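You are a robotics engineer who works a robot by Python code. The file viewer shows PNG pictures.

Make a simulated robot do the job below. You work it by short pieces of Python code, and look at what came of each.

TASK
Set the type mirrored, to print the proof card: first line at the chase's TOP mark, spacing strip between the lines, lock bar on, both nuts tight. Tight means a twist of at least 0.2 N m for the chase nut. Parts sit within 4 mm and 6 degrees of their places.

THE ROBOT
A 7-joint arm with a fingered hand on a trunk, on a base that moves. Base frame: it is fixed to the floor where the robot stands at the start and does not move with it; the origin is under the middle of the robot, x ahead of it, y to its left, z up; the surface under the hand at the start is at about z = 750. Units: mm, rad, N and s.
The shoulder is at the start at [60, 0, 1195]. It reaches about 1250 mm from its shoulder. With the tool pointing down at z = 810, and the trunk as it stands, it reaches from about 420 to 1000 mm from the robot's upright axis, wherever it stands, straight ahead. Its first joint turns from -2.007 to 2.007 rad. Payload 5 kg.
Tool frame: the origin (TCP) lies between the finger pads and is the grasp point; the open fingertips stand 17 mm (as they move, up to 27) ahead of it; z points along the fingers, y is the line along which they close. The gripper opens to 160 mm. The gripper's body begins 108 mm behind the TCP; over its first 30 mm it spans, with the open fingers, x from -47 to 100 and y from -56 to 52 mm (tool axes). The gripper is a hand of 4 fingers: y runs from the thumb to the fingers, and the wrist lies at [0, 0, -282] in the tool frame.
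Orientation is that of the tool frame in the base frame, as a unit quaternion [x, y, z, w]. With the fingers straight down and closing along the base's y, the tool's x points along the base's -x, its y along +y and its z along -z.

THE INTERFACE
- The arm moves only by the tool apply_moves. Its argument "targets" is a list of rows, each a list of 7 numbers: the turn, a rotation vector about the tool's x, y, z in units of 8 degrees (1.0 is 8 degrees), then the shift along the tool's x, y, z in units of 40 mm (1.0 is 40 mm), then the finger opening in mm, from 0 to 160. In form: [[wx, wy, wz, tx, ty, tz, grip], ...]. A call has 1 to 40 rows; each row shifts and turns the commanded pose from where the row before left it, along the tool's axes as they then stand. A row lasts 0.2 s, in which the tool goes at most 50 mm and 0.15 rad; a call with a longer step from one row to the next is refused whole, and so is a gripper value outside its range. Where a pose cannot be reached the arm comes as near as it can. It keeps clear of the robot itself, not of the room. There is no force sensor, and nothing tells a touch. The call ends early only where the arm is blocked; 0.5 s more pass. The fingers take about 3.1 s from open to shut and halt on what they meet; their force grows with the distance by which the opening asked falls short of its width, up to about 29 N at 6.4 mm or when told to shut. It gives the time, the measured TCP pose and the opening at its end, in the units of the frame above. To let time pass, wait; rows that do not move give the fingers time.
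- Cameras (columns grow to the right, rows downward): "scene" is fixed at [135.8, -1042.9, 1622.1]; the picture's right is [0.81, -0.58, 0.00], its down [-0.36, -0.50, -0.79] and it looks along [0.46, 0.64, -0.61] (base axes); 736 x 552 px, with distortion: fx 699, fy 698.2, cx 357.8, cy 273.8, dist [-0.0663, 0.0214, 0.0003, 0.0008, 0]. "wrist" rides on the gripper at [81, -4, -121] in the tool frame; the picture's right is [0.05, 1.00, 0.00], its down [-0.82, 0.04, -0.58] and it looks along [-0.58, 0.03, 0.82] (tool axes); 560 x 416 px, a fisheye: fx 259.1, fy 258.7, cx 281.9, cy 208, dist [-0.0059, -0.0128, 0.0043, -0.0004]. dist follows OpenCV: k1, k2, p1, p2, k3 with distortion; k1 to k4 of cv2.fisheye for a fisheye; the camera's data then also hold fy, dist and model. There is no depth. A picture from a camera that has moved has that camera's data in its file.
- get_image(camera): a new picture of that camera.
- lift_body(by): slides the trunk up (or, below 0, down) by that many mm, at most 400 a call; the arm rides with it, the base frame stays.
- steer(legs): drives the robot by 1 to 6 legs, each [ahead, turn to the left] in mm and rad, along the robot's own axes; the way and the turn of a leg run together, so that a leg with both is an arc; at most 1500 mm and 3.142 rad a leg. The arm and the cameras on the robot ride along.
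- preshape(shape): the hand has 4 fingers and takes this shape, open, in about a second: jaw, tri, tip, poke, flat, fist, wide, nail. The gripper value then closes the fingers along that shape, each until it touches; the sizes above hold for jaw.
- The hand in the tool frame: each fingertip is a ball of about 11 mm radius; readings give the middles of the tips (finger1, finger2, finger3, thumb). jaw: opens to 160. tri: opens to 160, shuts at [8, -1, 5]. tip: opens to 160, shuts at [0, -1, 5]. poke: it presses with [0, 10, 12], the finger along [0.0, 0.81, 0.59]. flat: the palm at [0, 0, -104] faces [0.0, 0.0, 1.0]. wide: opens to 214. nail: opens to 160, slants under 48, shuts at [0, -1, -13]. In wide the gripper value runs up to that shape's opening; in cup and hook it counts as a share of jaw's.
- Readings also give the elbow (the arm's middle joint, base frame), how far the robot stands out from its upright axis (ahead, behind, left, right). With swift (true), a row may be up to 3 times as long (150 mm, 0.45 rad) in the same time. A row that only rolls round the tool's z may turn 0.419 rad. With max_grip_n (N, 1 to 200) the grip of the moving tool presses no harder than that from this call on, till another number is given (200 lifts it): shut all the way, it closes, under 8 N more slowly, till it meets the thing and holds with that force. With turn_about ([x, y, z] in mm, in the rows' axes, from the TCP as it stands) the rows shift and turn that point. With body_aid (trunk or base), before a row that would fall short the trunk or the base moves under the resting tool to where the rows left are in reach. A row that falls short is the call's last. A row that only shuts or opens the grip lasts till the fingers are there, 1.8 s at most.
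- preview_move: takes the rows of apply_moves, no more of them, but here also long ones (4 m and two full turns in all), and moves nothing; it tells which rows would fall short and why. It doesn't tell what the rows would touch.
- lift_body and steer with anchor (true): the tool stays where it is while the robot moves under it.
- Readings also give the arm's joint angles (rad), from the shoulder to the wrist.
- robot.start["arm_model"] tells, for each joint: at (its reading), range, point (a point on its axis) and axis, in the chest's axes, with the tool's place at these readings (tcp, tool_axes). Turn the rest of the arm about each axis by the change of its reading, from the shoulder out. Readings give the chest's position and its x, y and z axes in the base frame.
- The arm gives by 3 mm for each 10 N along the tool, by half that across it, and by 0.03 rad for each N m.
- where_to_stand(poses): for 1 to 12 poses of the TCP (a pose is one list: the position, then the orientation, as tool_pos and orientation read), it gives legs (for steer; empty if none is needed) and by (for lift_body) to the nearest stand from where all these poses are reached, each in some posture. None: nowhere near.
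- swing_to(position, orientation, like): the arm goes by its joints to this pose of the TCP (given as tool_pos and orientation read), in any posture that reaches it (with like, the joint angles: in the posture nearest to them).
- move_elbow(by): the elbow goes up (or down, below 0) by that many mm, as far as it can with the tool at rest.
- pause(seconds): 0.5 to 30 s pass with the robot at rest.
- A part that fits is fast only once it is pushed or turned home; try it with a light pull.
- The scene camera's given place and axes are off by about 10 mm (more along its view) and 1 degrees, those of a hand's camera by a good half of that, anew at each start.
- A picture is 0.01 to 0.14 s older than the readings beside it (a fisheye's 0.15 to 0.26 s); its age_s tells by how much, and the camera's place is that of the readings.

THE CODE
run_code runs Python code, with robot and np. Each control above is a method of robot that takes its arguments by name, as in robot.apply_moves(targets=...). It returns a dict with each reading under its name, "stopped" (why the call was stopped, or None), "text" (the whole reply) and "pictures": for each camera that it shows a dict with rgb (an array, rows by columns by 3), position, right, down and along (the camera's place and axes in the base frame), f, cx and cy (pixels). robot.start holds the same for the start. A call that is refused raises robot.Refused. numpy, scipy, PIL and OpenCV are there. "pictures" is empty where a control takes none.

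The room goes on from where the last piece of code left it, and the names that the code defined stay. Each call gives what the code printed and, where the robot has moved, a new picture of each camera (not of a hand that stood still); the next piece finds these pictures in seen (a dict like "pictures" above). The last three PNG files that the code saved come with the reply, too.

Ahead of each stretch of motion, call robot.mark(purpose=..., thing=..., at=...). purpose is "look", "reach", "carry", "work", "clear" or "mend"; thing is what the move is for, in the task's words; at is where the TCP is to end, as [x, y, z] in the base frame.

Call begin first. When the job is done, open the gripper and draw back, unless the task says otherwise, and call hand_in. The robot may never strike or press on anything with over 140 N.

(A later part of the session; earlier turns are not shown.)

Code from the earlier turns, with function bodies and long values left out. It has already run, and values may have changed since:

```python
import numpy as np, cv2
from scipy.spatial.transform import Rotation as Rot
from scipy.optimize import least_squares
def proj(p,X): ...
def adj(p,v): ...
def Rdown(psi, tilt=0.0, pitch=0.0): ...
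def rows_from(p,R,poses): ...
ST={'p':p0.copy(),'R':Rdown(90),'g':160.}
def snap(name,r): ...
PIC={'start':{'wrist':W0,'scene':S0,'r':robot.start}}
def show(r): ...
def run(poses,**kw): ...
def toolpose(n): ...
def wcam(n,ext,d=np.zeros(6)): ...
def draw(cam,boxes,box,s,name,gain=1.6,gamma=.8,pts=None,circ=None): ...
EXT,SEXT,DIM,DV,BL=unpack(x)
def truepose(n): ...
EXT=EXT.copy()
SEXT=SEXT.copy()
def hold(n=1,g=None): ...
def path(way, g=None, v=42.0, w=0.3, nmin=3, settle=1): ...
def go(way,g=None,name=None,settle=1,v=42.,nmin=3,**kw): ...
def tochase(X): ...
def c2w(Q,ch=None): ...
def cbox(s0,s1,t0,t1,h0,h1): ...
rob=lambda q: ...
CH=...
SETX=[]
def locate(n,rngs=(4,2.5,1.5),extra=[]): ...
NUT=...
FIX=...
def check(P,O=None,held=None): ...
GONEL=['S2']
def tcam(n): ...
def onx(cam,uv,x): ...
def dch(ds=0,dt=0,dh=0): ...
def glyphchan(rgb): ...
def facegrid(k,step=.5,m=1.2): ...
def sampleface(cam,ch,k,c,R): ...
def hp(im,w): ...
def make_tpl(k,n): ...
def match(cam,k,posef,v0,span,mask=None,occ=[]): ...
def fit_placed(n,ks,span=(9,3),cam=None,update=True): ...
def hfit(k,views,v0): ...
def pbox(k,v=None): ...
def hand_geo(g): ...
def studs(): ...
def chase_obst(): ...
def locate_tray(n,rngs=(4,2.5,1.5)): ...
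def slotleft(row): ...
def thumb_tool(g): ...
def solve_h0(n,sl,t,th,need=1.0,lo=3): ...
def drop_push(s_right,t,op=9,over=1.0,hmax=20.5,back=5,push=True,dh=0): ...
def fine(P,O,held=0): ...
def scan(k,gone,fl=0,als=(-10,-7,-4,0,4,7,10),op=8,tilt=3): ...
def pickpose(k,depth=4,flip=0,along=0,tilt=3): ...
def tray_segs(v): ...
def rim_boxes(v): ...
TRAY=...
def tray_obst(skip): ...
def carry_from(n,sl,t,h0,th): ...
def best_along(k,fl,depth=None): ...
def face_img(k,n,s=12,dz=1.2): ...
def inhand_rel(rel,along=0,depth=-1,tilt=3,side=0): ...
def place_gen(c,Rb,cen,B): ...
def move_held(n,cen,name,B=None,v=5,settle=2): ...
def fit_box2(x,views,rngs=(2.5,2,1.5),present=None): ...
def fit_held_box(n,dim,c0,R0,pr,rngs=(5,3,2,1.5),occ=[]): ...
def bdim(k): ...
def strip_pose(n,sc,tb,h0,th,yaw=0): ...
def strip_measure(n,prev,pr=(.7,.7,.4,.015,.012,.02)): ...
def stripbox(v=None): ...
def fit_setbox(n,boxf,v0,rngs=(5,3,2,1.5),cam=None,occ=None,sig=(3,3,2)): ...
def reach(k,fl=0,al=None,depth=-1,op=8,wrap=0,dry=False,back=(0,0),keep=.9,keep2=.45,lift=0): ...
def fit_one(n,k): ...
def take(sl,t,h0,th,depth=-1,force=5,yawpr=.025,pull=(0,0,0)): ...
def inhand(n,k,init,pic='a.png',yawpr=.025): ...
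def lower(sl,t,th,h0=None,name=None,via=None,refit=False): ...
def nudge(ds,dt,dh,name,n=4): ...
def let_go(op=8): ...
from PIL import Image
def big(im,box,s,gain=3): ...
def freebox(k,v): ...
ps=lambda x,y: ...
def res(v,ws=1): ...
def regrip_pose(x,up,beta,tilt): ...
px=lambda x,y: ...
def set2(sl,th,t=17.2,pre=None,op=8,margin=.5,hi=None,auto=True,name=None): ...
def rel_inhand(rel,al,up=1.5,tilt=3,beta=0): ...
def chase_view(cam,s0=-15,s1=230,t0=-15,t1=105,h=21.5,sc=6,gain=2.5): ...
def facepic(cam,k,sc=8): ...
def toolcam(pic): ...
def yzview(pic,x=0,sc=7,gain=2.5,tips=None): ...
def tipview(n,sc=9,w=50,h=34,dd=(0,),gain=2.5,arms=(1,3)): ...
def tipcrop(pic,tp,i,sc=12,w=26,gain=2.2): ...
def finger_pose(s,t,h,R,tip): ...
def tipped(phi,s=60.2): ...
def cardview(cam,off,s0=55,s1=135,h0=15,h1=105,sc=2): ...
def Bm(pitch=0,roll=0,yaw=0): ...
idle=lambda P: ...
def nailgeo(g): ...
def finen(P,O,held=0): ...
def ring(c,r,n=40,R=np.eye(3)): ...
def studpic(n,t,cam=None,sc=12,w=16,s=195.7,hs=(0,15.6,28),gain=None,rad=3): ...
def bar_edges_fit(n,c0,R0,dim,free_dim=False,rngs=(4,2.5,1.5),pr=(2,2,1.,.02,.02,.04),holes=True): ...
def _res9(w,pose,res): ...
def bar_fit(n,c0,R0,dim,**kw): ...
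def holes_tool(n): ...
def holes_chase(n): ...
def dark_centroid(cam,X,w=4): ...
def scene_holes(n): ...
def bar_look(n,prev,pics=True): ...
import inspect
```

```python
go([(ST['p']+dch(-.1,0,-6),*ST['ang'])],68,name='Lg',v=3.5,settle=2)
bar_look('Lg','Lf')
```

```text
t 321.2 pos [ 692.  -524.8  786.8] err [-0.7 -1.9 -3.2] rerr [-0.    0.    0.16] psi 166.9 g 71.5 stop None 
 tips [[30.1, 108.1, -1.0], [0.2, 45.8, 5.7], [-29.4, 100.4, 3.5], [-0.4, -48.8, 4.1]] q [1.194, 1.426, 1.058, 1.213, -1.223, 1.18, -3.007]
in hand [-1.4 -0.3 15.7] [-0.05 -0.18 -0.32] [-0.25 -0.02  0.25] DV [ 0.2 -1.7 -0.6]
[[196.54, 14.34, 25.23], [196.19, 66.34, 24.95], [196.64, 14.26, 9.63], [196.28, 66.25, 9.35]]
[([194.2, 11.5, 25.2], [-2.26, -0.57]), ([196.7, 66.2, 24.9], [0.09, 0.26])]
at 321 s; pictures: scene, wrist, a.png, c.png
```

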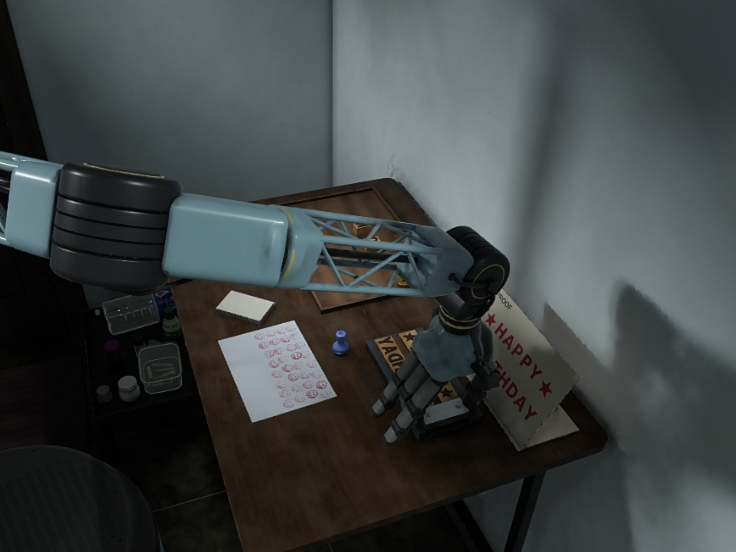

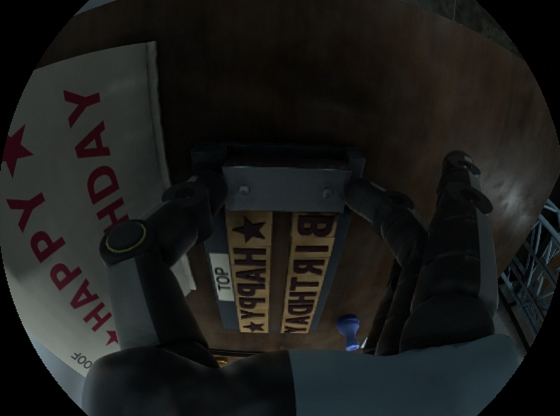

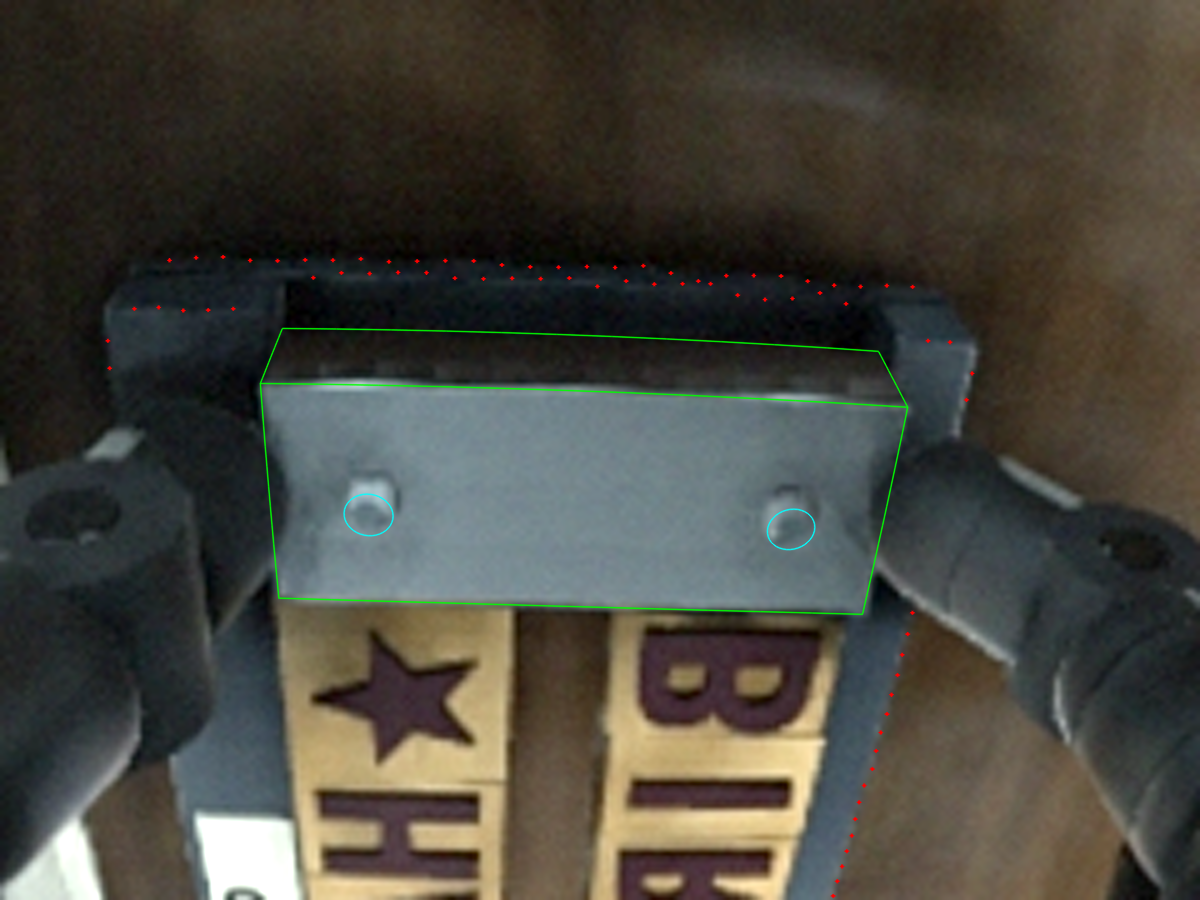

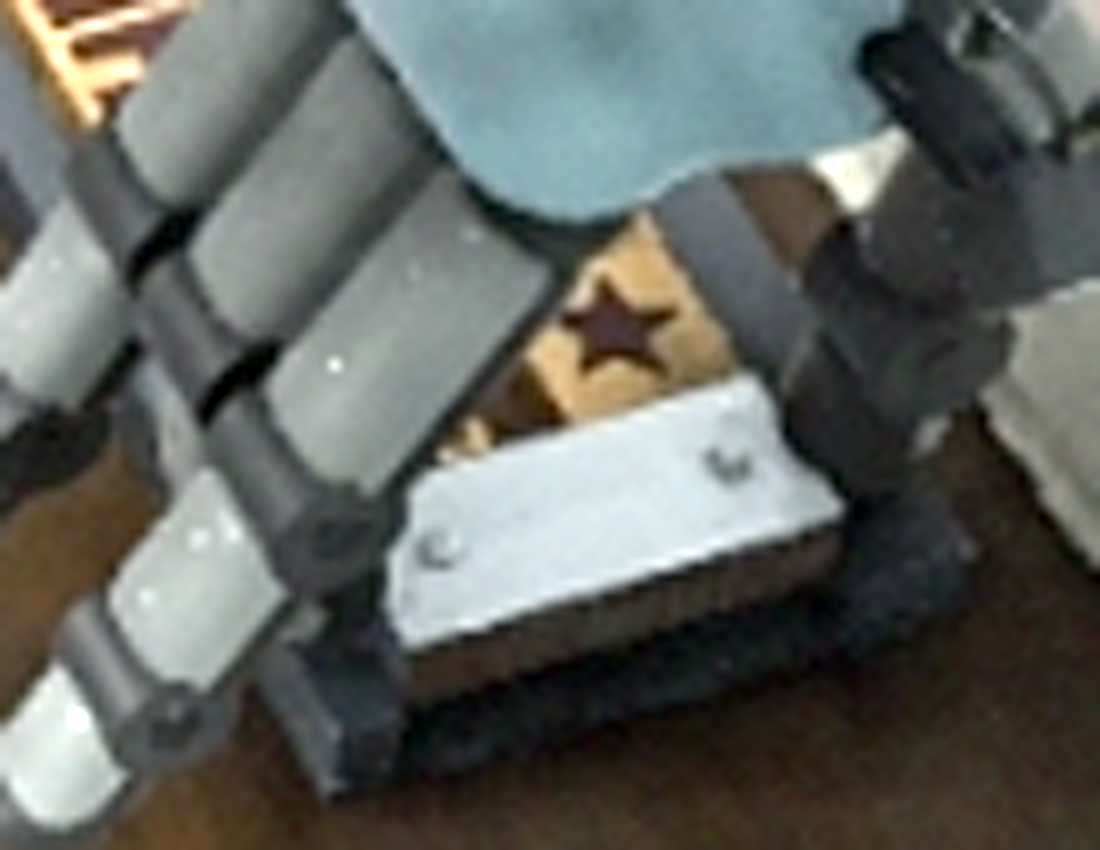

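```python
robot.mark(purpose='clear',thing='lock bar',at=(ST['p']+[0,0,3]).round(0).tolist())
P=hold(1,84)+[(ST['p']+[0,0,1.5],ST['R'],84),(ST['p']+[0,0,3],ST['R'],84),(ST['p']+[0,0,3],ST['R'],84)]
r=run(P);show(r);snap('Lh',r)
ob=locate('Lh');print(DV['Lh'].round(2))
barbox=lambda h=7.8:(c2w([195.7,40.3,h]),Rot.from_euler('z',CH[3] if abs(CH[3])<1 else np.radians(CH[3])).as_matrix(),np.array([31.7,77.6,15.6]))
print(CH)
draw(wcam('Lh',EXT,DV['Lh']),[barbox()],(170,90,410,270),5,'a.png',gain=3,pts=ob[2],circ=[ring(c2w([195.7,t,h]),3) for t in(14.3,66.3) for h in(28,)])
draw(adj(PIC['Lh']['scene'],SEXT),[barbox()],(385,360,495,445),10,'c.png',gain=3)
```

```text
t 323.2 pos [ 692.5 -526.5  790.9] err [-0.2 -3.6 -2.1] rerr [-0.    0.    0.16] psi 166.9 g 83.5 stop None 
 tips [[30.3, 125.6, -15.1], [0.4, 52.1, 6.0], [-29.8, 124.8, -15.7], [0.6, -55.4, 3.6]] q [1.196, 1.422, 1.058, 1.215, -1.22, 1.182, -3.007]
[ 0.77 -1.69 -0.48 -0.   -0.    0.  ]
[ 702.16051833 -327.01851743  755.15861682  -13.80710417]
at 323 s; pictures: scene, wrist, a.png, c.png
```

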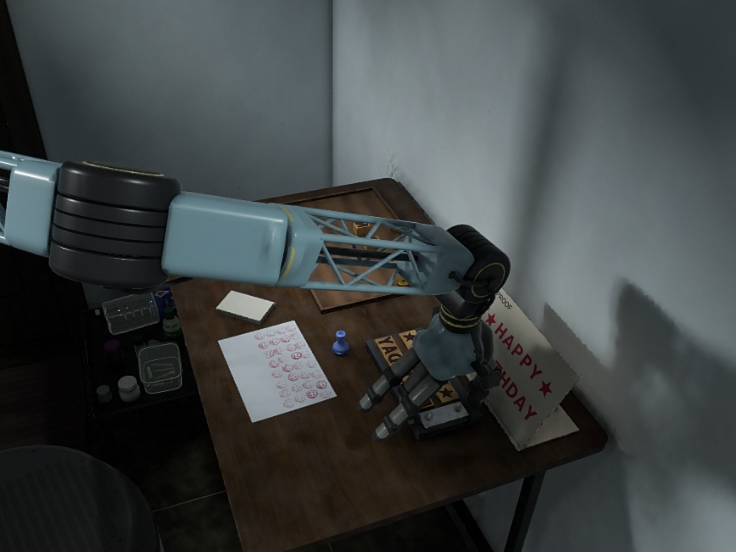

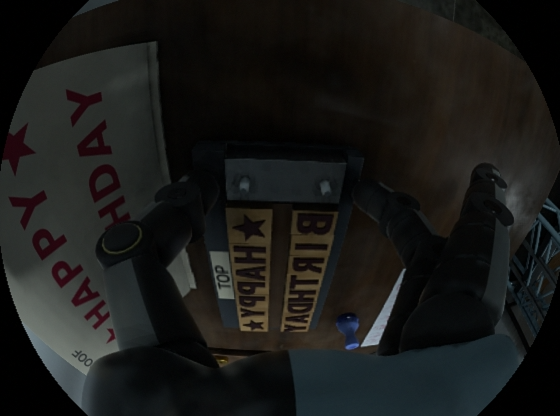

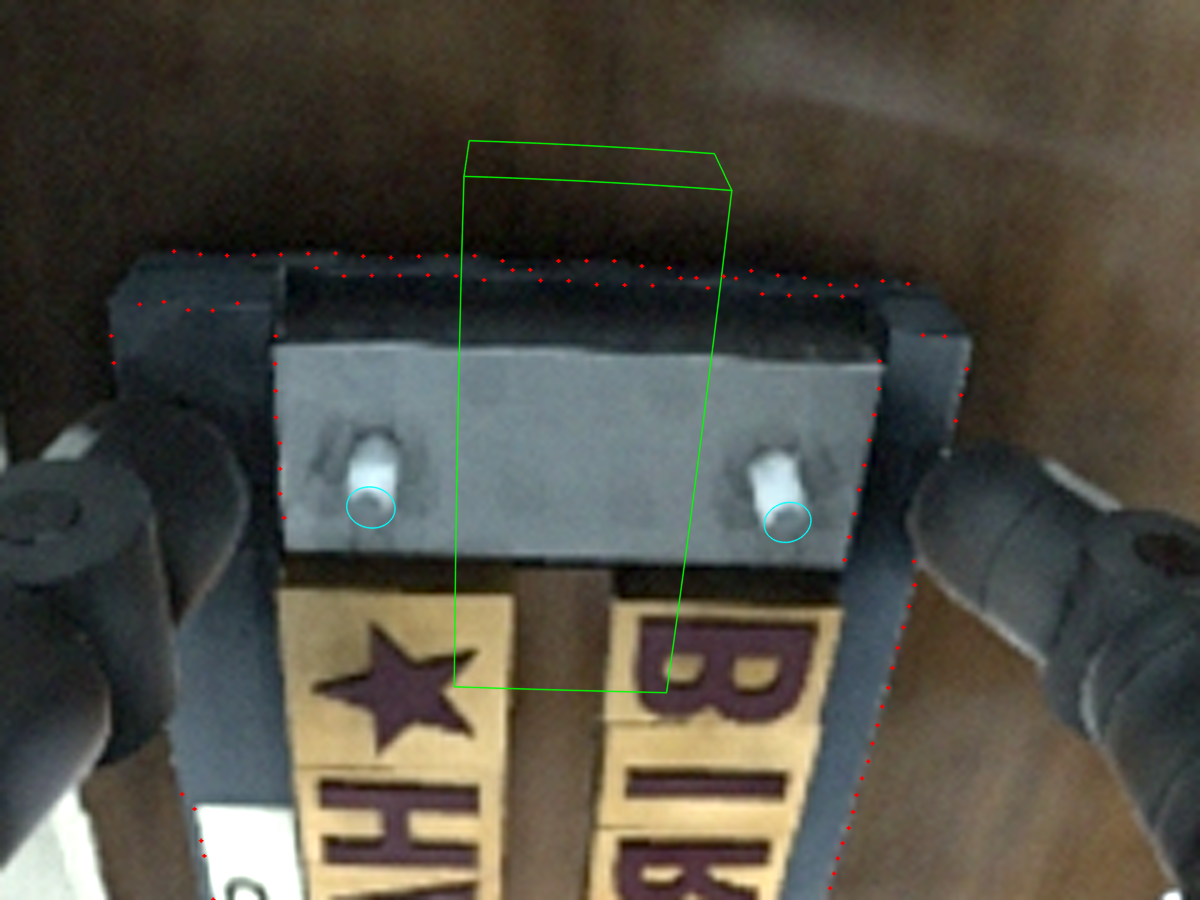

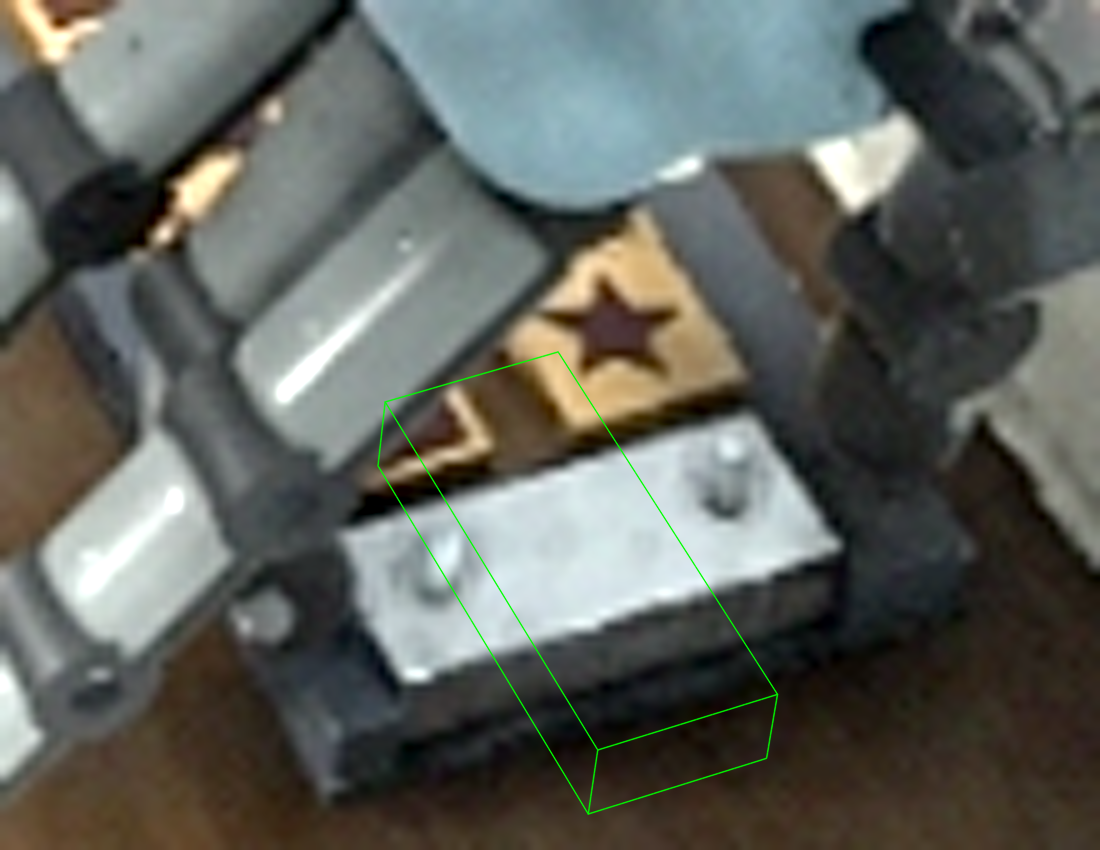

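```python
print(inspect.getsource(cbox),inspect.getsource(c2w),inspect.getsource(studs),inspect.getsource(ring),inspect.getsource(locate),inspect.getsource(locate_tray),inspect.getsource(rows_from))
Rc=np.c_[dch(1,0,0),dch(0,1,0),dch(0,0,1)];print(Rc,np.linalg.det(Rc))
barbox=lambda h=7.8:(c2w([195.7,40.3,h]),Rc,np.array([31.7,77.6,15.6]))
draw(wcam('Lh',EXT,DV['Lh']),[barbox()],(170,90,410,270),5,'a.png',gain=3,circ=[ring(c2w([195.7,t,h]),3) for t in(14.3,66.3) for h in(28,)])
draw(adj(PIC['Lh']['scene'],SEXT),[barbox()],(385,360,495,445),10,'c.png',gain=3)
print(NUT,list(PIC.keys()))
```

```text
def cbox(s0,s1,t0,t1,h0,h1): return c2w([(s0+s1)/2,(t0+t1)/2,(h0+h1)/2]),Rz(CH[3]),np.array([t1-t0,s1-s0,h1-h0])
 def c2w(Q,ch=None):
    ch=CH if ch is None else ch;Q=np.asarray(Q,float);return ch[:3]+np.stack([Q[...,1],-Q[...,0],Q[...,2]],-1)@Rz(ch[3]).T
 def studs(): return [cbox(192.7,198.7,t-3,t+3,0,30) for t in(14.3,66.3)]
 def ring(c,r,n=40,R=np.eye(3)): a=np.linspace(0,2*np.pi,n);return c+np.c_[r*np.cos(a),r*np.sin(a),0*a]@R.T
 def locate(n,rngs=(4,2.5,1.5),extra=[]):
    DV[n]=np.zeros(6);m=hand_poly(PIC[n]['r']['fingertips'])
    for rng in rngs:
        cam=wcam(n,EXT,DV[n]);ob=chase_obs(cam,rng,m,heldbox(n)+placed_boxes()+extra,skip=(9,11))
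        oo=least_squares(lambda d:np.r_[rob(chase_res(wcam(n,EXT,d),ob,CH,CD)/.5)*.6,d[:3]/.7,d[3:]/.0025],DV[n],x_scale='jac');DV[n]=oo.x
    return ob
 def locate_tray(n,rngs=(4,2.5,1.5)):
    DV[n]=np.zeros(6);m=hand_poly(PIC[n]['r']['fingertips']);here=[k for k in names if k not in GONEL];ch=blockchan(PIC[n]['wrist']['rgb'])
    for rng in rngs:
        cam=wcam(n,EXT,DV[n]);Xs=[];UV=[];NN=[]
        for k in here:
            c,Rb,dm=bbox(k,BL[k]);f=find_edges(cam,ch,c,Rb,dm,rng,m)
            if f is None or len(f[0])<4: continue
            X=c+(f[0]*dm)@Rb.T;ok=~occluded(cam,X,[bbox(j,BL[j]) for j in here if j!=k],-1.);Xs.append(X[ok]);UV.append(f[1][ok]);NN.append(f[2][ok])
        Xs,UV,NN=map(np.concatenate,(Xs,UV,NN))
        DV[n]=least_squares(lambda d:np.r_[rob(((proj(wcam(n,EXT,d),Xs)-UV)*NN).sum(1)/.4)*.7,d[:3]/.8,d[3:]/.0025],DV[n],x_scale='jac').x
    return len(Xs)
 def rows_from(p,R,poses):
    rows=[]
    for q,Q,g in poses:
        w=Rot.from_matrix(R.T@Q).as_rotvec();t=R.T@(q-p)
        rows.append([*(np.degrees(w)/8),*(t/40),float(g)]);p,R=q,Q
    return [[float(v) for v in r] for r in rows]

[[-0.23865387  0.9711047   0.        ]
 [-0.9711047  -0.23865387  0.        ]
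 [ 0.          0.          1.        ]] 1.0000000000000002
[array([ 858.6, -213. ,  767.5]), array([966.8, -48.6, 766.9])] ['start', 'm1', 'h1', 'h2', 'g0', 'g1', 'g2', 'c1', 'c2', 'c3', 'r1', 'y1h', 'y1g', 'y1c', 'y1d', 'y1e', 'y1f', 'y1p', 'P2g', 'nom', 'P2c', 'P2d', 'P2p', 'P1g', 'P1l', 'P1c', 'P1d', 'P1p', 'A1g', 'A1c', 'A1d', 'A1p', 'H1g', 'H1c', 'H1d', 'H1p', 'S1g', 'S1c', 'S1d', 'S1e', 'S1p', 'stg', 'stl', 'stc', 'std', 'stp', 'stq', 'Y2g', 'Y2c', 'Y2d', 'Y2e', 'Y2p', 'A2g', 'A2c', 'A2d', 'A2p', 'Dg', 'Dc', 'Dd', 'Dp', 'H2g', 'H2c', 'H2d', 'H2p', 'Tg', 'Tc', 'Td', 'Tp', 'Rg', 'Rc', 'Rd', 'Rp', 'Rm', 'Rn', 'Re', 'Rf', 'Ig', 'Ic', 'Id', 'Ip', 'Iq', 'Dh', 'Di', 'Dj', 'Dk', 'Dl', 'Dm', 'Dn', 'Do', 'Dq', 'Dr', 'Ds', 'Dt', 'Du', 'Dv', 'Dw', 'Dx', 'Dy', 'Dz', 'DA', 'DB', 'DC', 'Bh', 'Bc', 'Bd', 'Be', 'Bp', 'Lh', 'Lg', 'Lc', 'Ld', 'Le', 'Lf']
at 323 s; pictures: a.png, c.png
```

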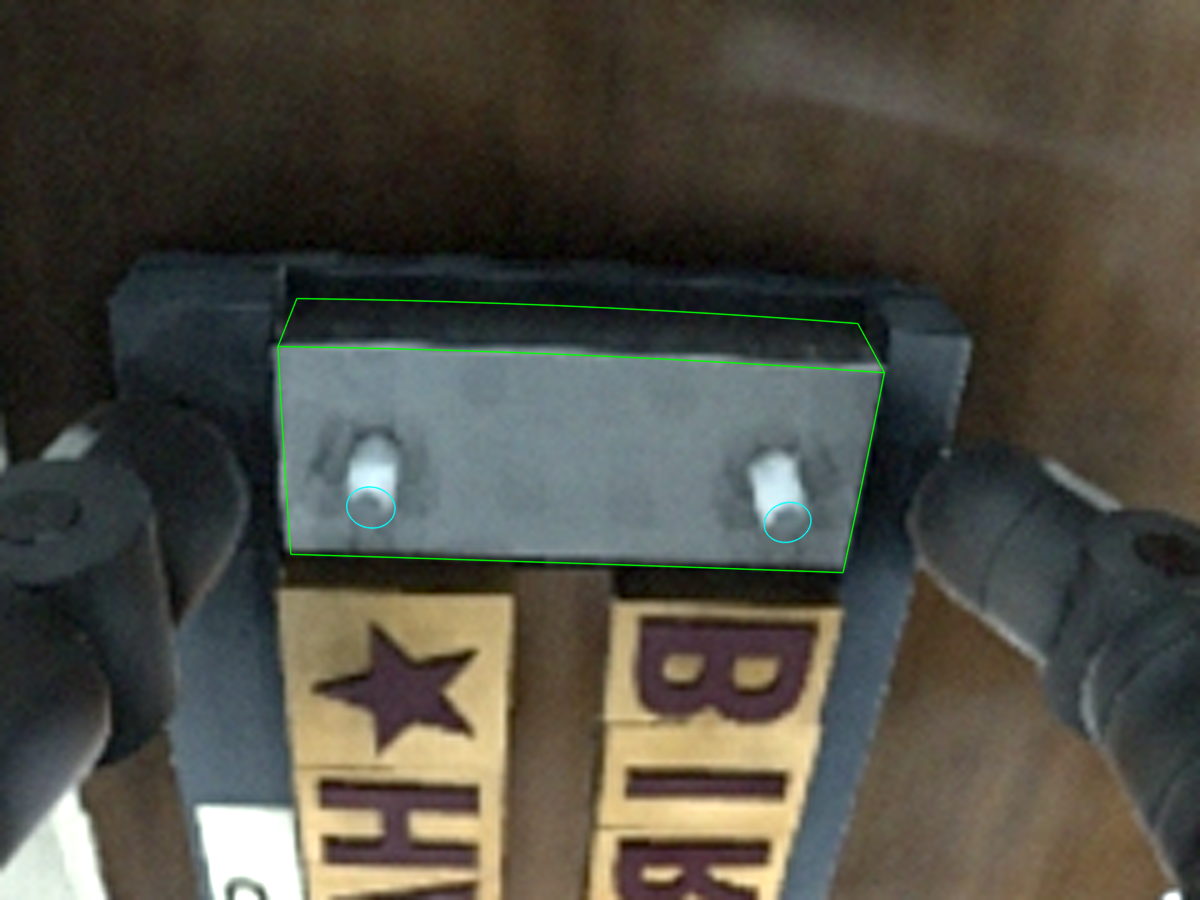

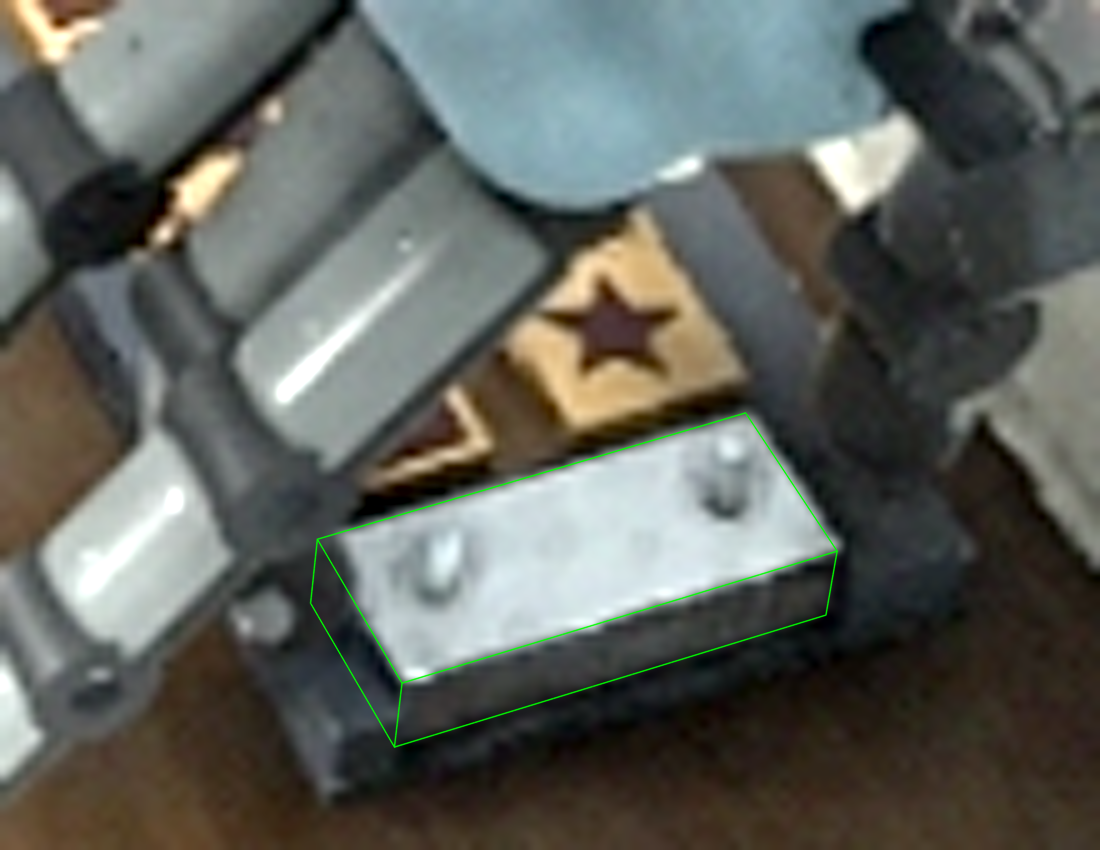

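```python
def nutviews(i,N=8):
    L=[]
    for n,pc in PIC.items():
        if 'wrist' not in pc: continue
        try: cam=wcam(n,EXT,DV.get(n,np.zeros(6)))
        except Exception as e: continue
        uv=proj(cam,NUT[i][None]-[0,0,6])[0];d=np.linalg.norm(np.array(cam['position'])-NUT[i])
        if 25<uv[0]<535 and 25<uv[1]<390:
            x,y=int(uv[0]),int(uv[1]);pa=cam['rgb'][y-4:y+5,x-4:x+5].reshape(-1,3).astype(float).mean(0)
            if pa[0]>2*pa[2] and pa[0]>25: L.append((d,n,uv))
    L.sort(key=lambda a:a[0]);return L[:N]
rowsI=[]
for i in(0,1):
    V=nutviews(i);print([(round(d),n) for d,n,_ in V]);ims=[]
    for d,n,uv in V:
        x,y=int(uv[0]),int(uv[1]);im=big(PIC[n]['wrist']['rgb'],(x-25,y-25,x+25,y+25),6,2.5);ims.append(im)
    while len(ims)<8: ims.append(np.zeros((300,300,3),np.uint8))
    rowsI+= [np.hstack(ims[:4]),np.hstack(ims[4:])]
Image.fromarray(np.vstack(rowsI)).save('a.png')
Image.fromarray(big(PIC['start']['scene']['rgb'],(270,170,470,330),6,2.5)).save('b.png')
print(TRAY,[ (k,np.round(b[0],1),np.round(b[2],1)) for k,b in tray_obst(GONEL).items()])
```

```text
[(174, 'Tg'), (201, 'H2g'), (217, 'P1g'), (222, 'H1g'), (229, 'P1l'), (231, 'P2g'), (289, 'c2'), (293, 'r1')]
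[(194, 'H2g'), (238, 'Dg'), (247, 'stl'), (298, 'Rg'), (309, 'g0'), (324, 'g2'), (330, 'h2'), (332, 'Ig')]
[ 677.35043654 -191.11142886  -13.95983396  270.06529088  399.68045581    5.39508812  761.43441627] [('O', array([885. , -70. , 764.8]), array([31.8, 22. , 20.8])), ('N', array([900.5,  -7.7, 764.8]), array([31.8, 22. , 20.8])), ('E', array([ 925.9, -146.2,  764.8]), array([31.8, 22. , 20.8])), ('nut0', array([ 858.6, -213. ,  761. ]), array([23., 23., 13.])), ('nut1', array([966.8, -48.6, 761. ]), array([23., 23., 13.])), ('rim0', array([ 809. , -221.1,  755.7]), array([270.1,   5.4,  11.4])), ('rim1', array([904.2, 161.6, 755.7]), array([270.1,   5.4,  11.4])), ('rim2', array([728.2,   2.2, 755.7]), array([  5.4, 399.7,  11.4])), ('rim3', array([985. , -61.7, 755.7]), array([  5.4, 399.7,  11.4]))]
at 323 s; pictures: a.png, b.png
```

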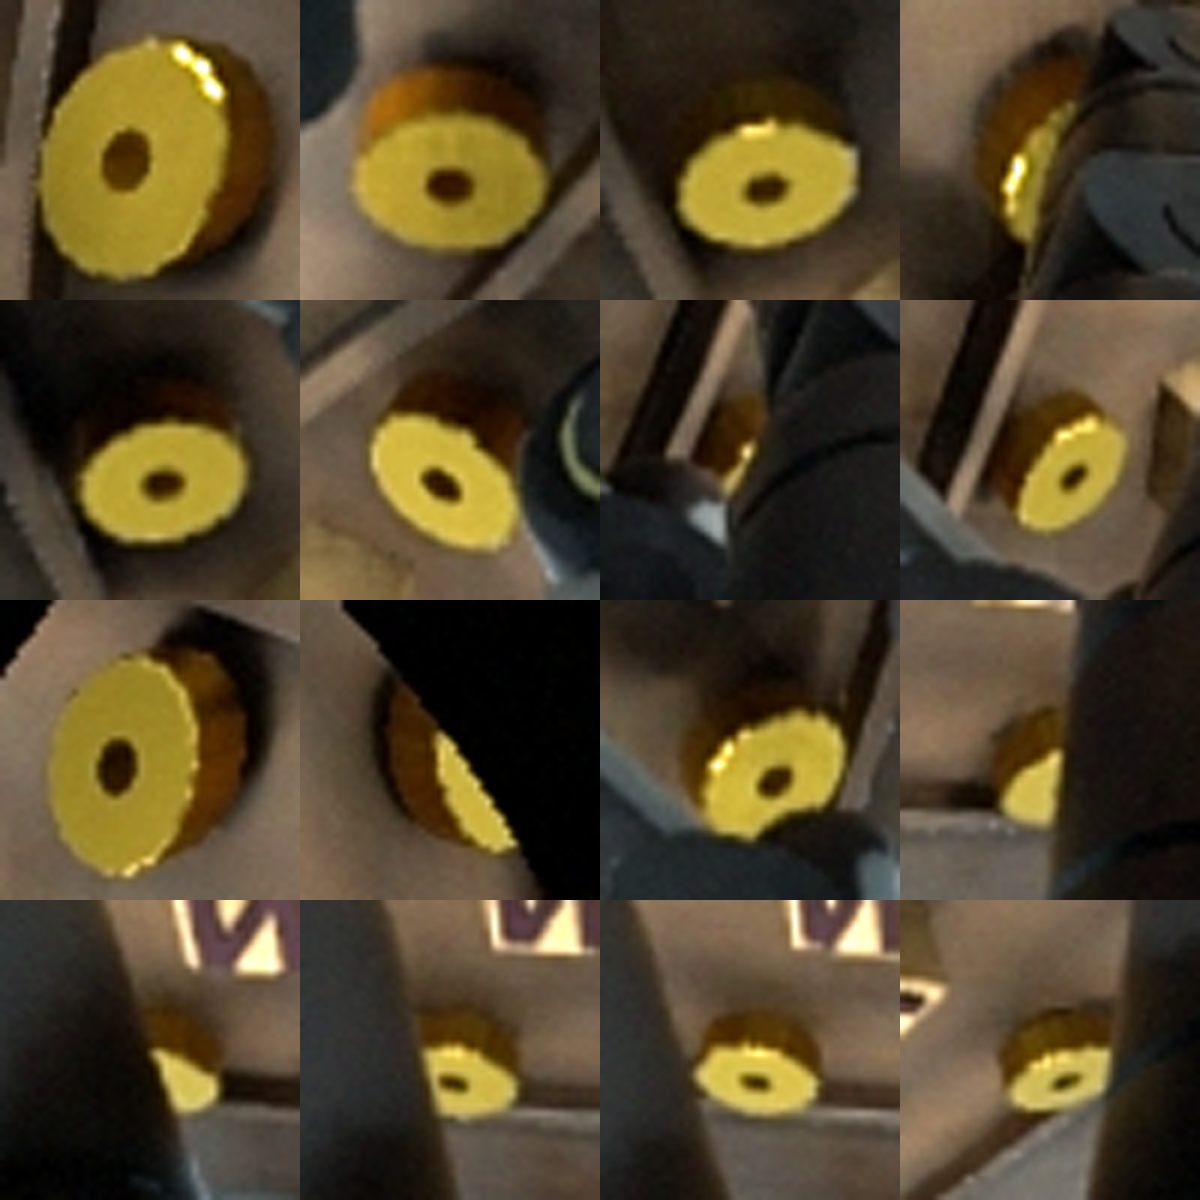

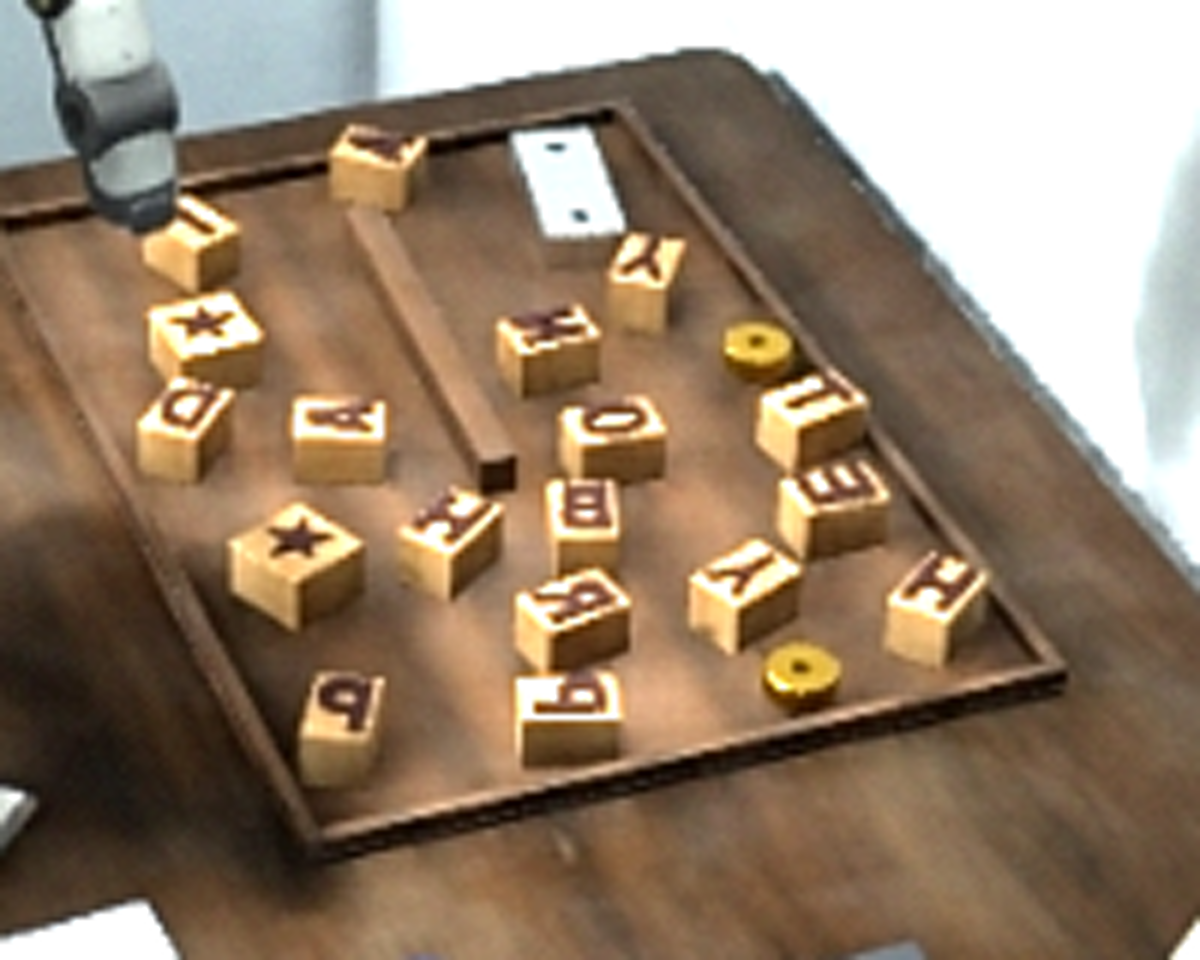

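```python
for n in ['Dq','Dr','Ds','Dt','Du','Dv','Dw','Dx','Dy','Dz','DA','DB','DC','Bh','Bc','Lc','Lh']:
    r=PIC[n]['r'];print(n,r['time_s'],r['grip_width'],r['fingertips'])
from scipy import ndimage as ndi
def yellow(im): a=im.astype(float);return a[...,1]-0.9*a[...,2]
def top_outline(cam,c,r,rng=3,n=48,ch=None,mask=None):
    ch=yellow(cam['rgb']) if ch is None else ch
    a=np.linspace(0,2*np.pi,n,endpoint=False);X=c+r*np.c_[np.cos(a),np.sin(a),0*a];uv=proj(cam,X);uc=proj(cam,c[None])[0]
    T=np.roll(uv,-1,0)-np.roll(uv,1,0);N=np.c_[T[:,1],-T[:,0]];N/=np.linalg.norm(N,axis=1)[:,None];N*=np.sign(((uv-uc)*N).sum(1))[:,None]
    o=[];s=np.arange(-rng-1.5,rng+1.51,.1)
    for i in range(n):
        p=uv[i]+s[:,None]*N[i];v=ndi.map_coordinates(ch,[p[:,1],p[:,0]],order=1);g=-ndi.gaussian_filter1d(v,6,order=1);j=np.argmax(g[15:-15])+15
        o.append((a[i],*(p[j]),*N[i],g[j]))
    return np.array(o)
for i,views in((0,['Tg','H2g','P1g','P1l','P2g','r1']),(1,['H2g','stl','g2','h2','Ig'])):
    x=np.r_[NUT[i],12.5]
    for it in range(3):
        OB=[]
        for n in views:
            cam=wcam(n,EXT,DV.get(n,np.zeros(6)));o=top_outline(cam,x[:3],x[3],3 if it==0 else 2);OB.append((cam,o[o[:,5]>.35*np.median(o[:,5])]))
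        def res(x):
            R_=[]
            for j,(cam,o) in enumerate(OB):
                X=x[:3]+x[4+3*j:7+3*j]+x[3]*np.c_[np.cos(o[:,0]),np.sin(o[:,0]),0*o[:,0]];R_.append(rob(((proj(cam,X)-o[:,1:3])*o[:,3:5]).sum(1)/.3));R_.append(x[4+3*j:7+3*j]/.5)
            return np.concatenate(R_)
        oo=least_squares(res,np.r_[x[:4],np.zeros(3*len(views))]);x=oo.x[:4]
    print(i,x.round(2),oo.x[4:].round(1),np.sqrt(np.mean(oo.fun**2)))
    if i==0: x0=oo.x
    else: x1=oo.x
ims=[]
for n,x in(('Tg',x0[:3]+x0[4:7]),('H2g',x0[:3]+x0[7:10]),('P1g',x0[:3]+x0[10:13]),('H2g',x1[:3]+x1[4:7])):
    cam=wcam(n,EXT,DV.get(n,np.zeros(6)));u,v=proj(cam,(x-[0,0,6])[None])[0].astype(int)
    ims.append(draw(cam,[],(u-30,v-30,u+30,v+30),10,None,gain=2.5,circ=[ring(x,x0[3]),ring(x,3),ring(x-[0,0,12.5],x0[3])]))
Image.fromarray(np.vstack([np.hstack(ims[:2]),np.hstack(ims[2:])])).save('a.png')
```

```text
Dq 261.2 18.2 [[30.5, 113.1, -7.5], [0.2, 21.2, 6.6], [-30.5, 114.8, -6.8], [0.6, -20.6, 3.9]]
Dr 262.9 39.7 [[29.8, 125.0, -14.6], [0.0, 31.1, 7.2], [-30.0, 124.6, -14.5], [0.0, -32.8, 4.2]]
Ds 263.9 41.3 [[29.8, 125.0, -14.6], [-0.3, 31.6, 6.9], [-30.0, 124.6, -14.5], [0.0, -32.8, 4.2]]
Dt 265.1 39.5 [[29.8, 125.0, -14.6], [0.4, 29.2, 5.3], [-30.0, 124.6, -14.5], [0.0, -32.8, 4.2]]
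Du 270.9 29.3 [[29.8, 125.0, -14.6], [-0.1, 24.9, -10.3], [-30.0, 124.6, -14.5], [0.1, -26.6, -13.8]]
Dv 272.1 30.1 [[29.8, 125.0, -14.6], [0.6, 25.9, -10.3], [-30.0, 124.6, -14.5], [0.5, -28.2, -13.8]]
Dw 273.3 32.0 [[29.8, 125.0, -14.6], [0.1, 25.9, -11.9], [-30.0, 124.6, -14.5], [0.5, -28.2, -13.8]]
Dx 274.6 27.9 [[30.3, 114.6, -7.2], [1.1, 25.3, -12.9], [-29.7, 114.2, -6.0], [-0.5, -24.4, -13.8]]
Dy 278.0 24.8 [[29.9, 101.0, 1.6], [-0.2, 23.4, -11.4], [-29.4, 101.0, 2.5], [0.1, -23.1, -13.7]]
Dz 279.3 24.7 [[29.9, 101.0, 1.6], [-0.2, 23.4, -11.4], [-29.4, 101.0, 2.5], [0.1, -23.1, -13.7]]
DA 285.1 24.7 [[29.9, 101.0, 1.6], [-0.2, 23.4, -11.4], [-29.4, 101.0, 2.5], [0.1, -23.1, -13.7]]
DB 286.9 24.7 [[29.9, 101.0, 1.6], [-0.2, 23.4, -11.4], [-29.4, 101.0, 2.5], [0.1, -23.1, -13.7]]
DC 288.4 32.6 [[30.0, 124.1, -14.2], [0.5, 27.5, -11.1], [-29.9, 123.2, -14.0], [-0.3, -29.2, -14.1]]
Bh 292.5 32.0 [[30.1, 123.1, -13.3], [0.5, 27.5, -11.1], [-29.8, 124.7, -15.4], [-0.3, -29.2, -14.1]]
Bc 298.6 24.5 [[29.6, 111.0, -4.0], [0.0, 21.1, -12.2], [-30.1, 101.0, 1.3], [-0.2, -25.6, -13.3]]
Lc 315.2 71.5 [[30.1, 108.1, -1.0], [0.2, 45.8, 5.7], [-29.4, 100.4, 3.5], [-0.4, -48.8, 4.1]]
Lh 323.2 83.5 [[30.3, 125.6, -15.1], [0.4, 52.1, 6.0], [-29.8, 124.8, -15.7], [0.6, -55.4, 3.6]]
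0 [ 858.87 -212.56  767.39   12.4 ] [-0.   0.2  0.4 -0.2  0.3 -0.4 -0.   0.   0.3  0.2 -0.3  0.  -0.1  0.1 -0.1  0.  -0.3 -0.3] 0.659723818651252
1 [967.03 -48.19 766.97  12.52] [-0.6 -0.1 -0.2  0.6  0.1  0.1 -0.1 -0.1 -0.  -0.1  0.1  0.1  0.2  0.1  0. ] 0.9005477061672494
at 323 s; pictures: a.png
```

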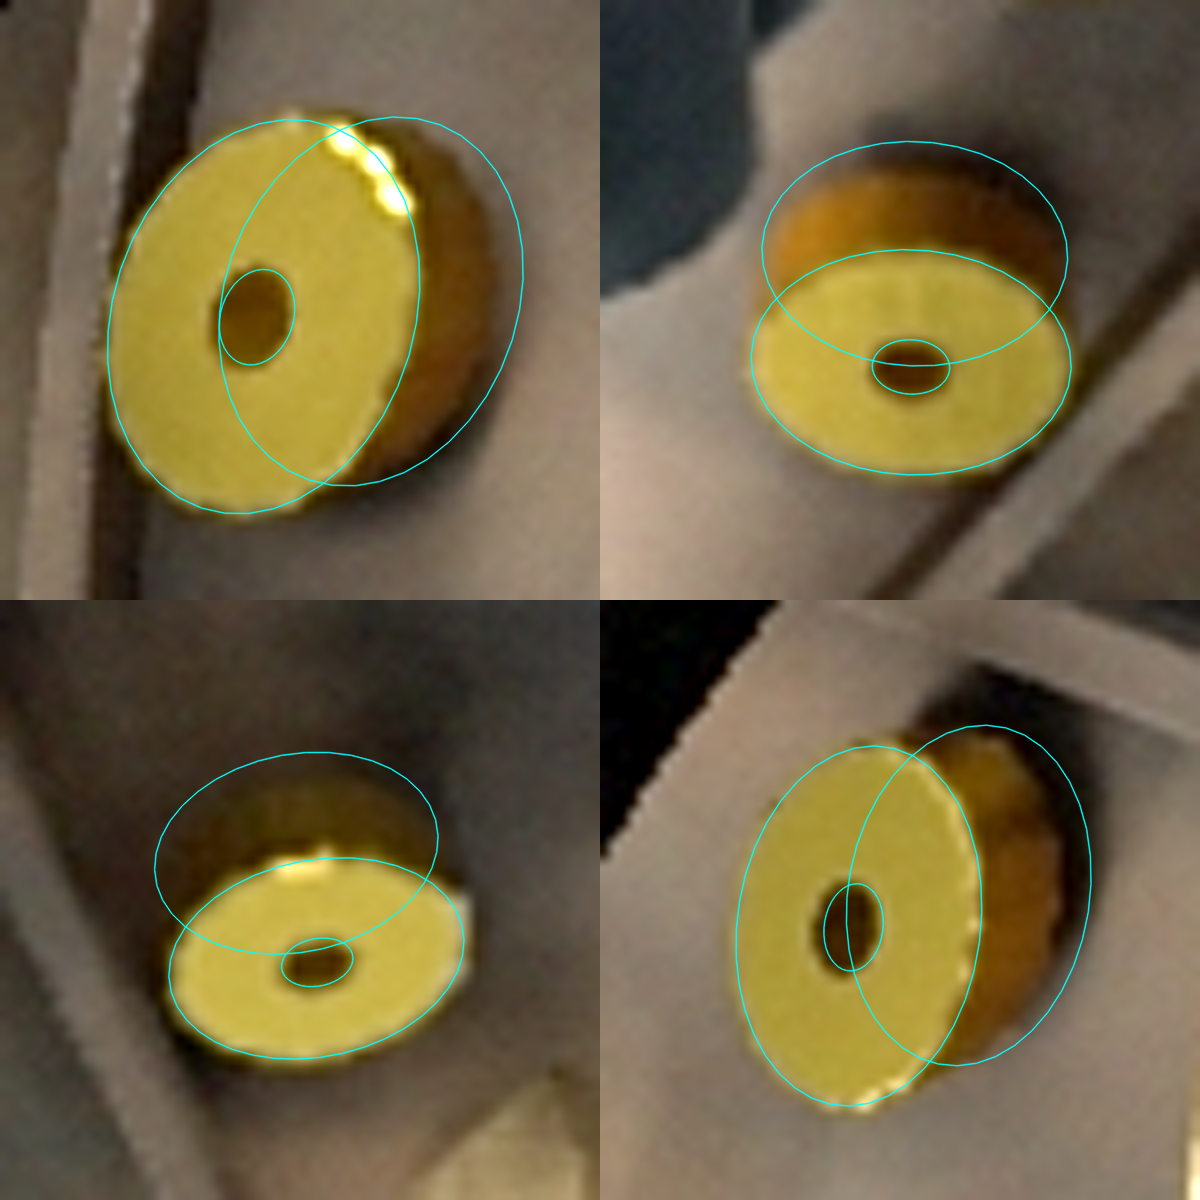

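```python
NUT[0]=np.array([858.9,-212.6,767.2]);NUT[1]=np.array([967.0,-48.2,767.1]);NR=12.45;NH=12.7
SETX.append(cbox(179.9,211.6,1.5,79.1,0,15.6))
p0=ST['p'].copy();n0=NUT[0]
way=[(p0+[0,3,30],165,1,0),(p0+[20,45,62],140,0,0),(np.array([780,-345,862.]),70,0,0),(np.r_[n0[:2]+[-8,-14],822],-6,0,0),(np.r_[n0[:2],795],-14,0,0),(np.r_[n0[:2],779],-14,0,0)]
gs=[84]*6+[36]
P=path(way,gs,settle=2);print(len(P))
O=dict(chase_obst(),**tray_obst(GONEL))
print(check(P,O));print(fine(P[:9],O,84));print(finen(P[9:],O,36))
pv=robot.preview_move(targets=rows_from(ST['p'],ST['R'],P));print(pv['text'][:600])
Pd=[(np.r_[n0[:2],z],Rdown(-14),g) for z in(770,762,757.2) for g in(36,28)]
print(finen(Pd,{k:v for k,v in O.items() if k!='nut0'}),check(Pd))
print(FIX)
```

```text
29
{'nut0': 7, 'rim0': 9, 'studT': 14, 'S1': 15, 'x1': 18}
{'T:studT': 13.2, 'T:top': 14.6, 'T:S1': 14.7, 'F:bot': 17.6}
{'i:rim3': 8.4, 'i:rim0': 9.6, 'T:nut0': 12.4, 'F:nut0': 13.2, 'T:rim0': 19.6}
every row is in reach
fingertips at the last pose, as now bent (base frame): [[987.0, -216.0, 792.0], [909.0, -227.0, 771.0], [973.0, -274.0, 792.0], [805.0, -201.0, 773.0]]
{'i:rim3': 0.8, 'i:rim0': 2.7, 'T:rim0': 7.0, 'F:rim0': 8.4, 'F:rim3': 24.1} {'wall': 42, 'stamp': 133, 'card': 147}
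{'card': (array([ 823.5, -530.5,  816. ]), array([[-0.25038064, -0.51421563,  0.82029984],
       [-0.96813848,  0.12933226, -0.21443192],
       [ 0.00417301, -0.84785344, -0.53021423]]), array([245.63513933, 162.87328623,   8.        ])), 'stamp': (array([ 651., -295.,  772.]), array([[1., 0., 0.],
       [0., 1., 0.],
       [0., 0., 1.]]), array([32., 32., 44.])), 'wall': (array([1081.74602807, -233.21438529, 1000.        ]), array([[ 0.97029573,  0.2419219 ,  0.        ],
       [-0.2419219 ,  0.97029573,  0.        ],
       [ 0.        ,  0.        ,  1.        ]]), array([ 100., 2500., 1000.]))}
at 323 s; pictures: scene, wrist
```

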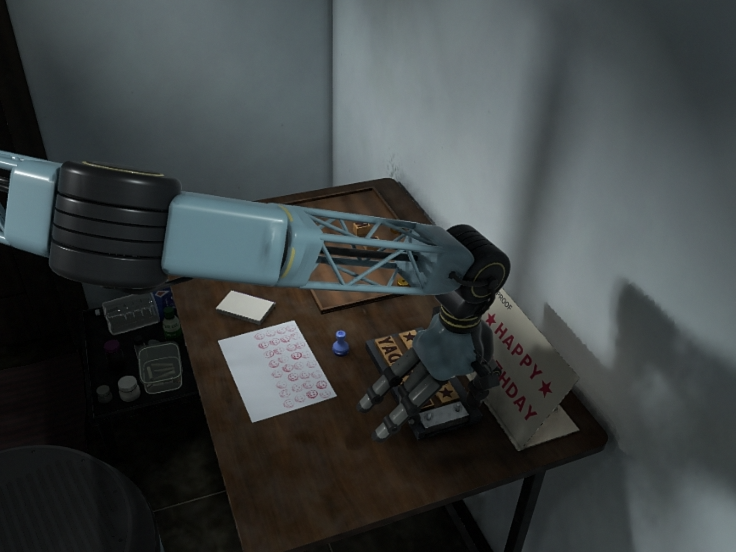

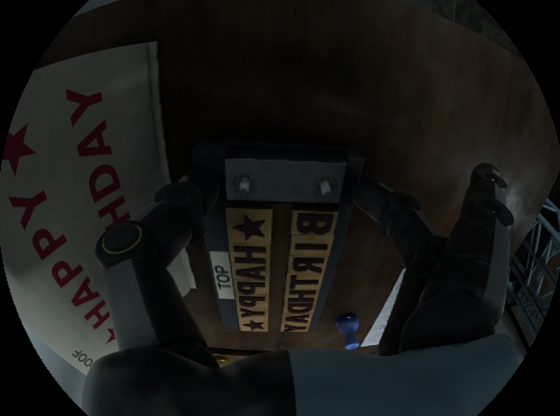

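```python
robot.mark(purpose='reach',thing='first chase nut',at=[858.9,-212.6,757.])
r=go(way,gs,name='N0h',settle=2)
def nut_tool(n,c0,R_=np.eye(3),fixz=None,r0=NR):
    # nut top centre in the (read) base frame from the wrist picture
    cam=wcam(n,EXT,DV.get(n,np.zeros(6)));x=np.array(c0,float)
    for rng in(6,3,2):
        o=top_outline(cam,x,r0,rng);o=o[o[:,5]>.45*np.percentile(o[:,5],75)]
        def res(x):
            X=x+r0*np.c_[np.cos(o[:,0]),np.sin(o[:,0]),0*o[:,0]];return np.r_[rob(((proj(cam,X)-o[:,1:3])*o[:,3:5]).sum(1)/.3)*.5,(x[2]-c0[2])/(fixz or 3.)]
        x=least_squares(res,x).x
    return x,o
DV['N0h']=np.zeros(6)
x,o=nut_tool('N0h',NUT[0]);x2,_=nut_tool('N0h',NUT[0],fixz=.1);print(x.round(2),x2.round(2),len(o),toolpose('N0h')[0].round(1))
draw(wcam('N0h',EXT,DV['N0h']),[],(200,110,380,260),6,'a.png',gain=2.5,pts=o[:,1:3],circ=[ring(x,NR),ring(x,3)])
```

```text
t 329.1 pos [ 858.4 -215.9  776.9] err [-0.5 -3.3 -2.1] rerr [ 0.16 -0.02 -0.22] psi -14.2 g 35.3 stop None 
 tips [[30.3, 125.6, -15.1], [0.3, 27.5, -11.6], [-29.8, 124.8, -15.7], [-0.3, -30.8, -13.6]] q [0.6, 1.262, 0.635, 1.211, -0.792, 0.913, 0.424]
[ 860.15 -211.32  769.61] [ 859.96 -212.55  767.21] 48 [ 860.8 -215.1  778.2]
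at 329 s; pictures: scene, wrist, a.png
```

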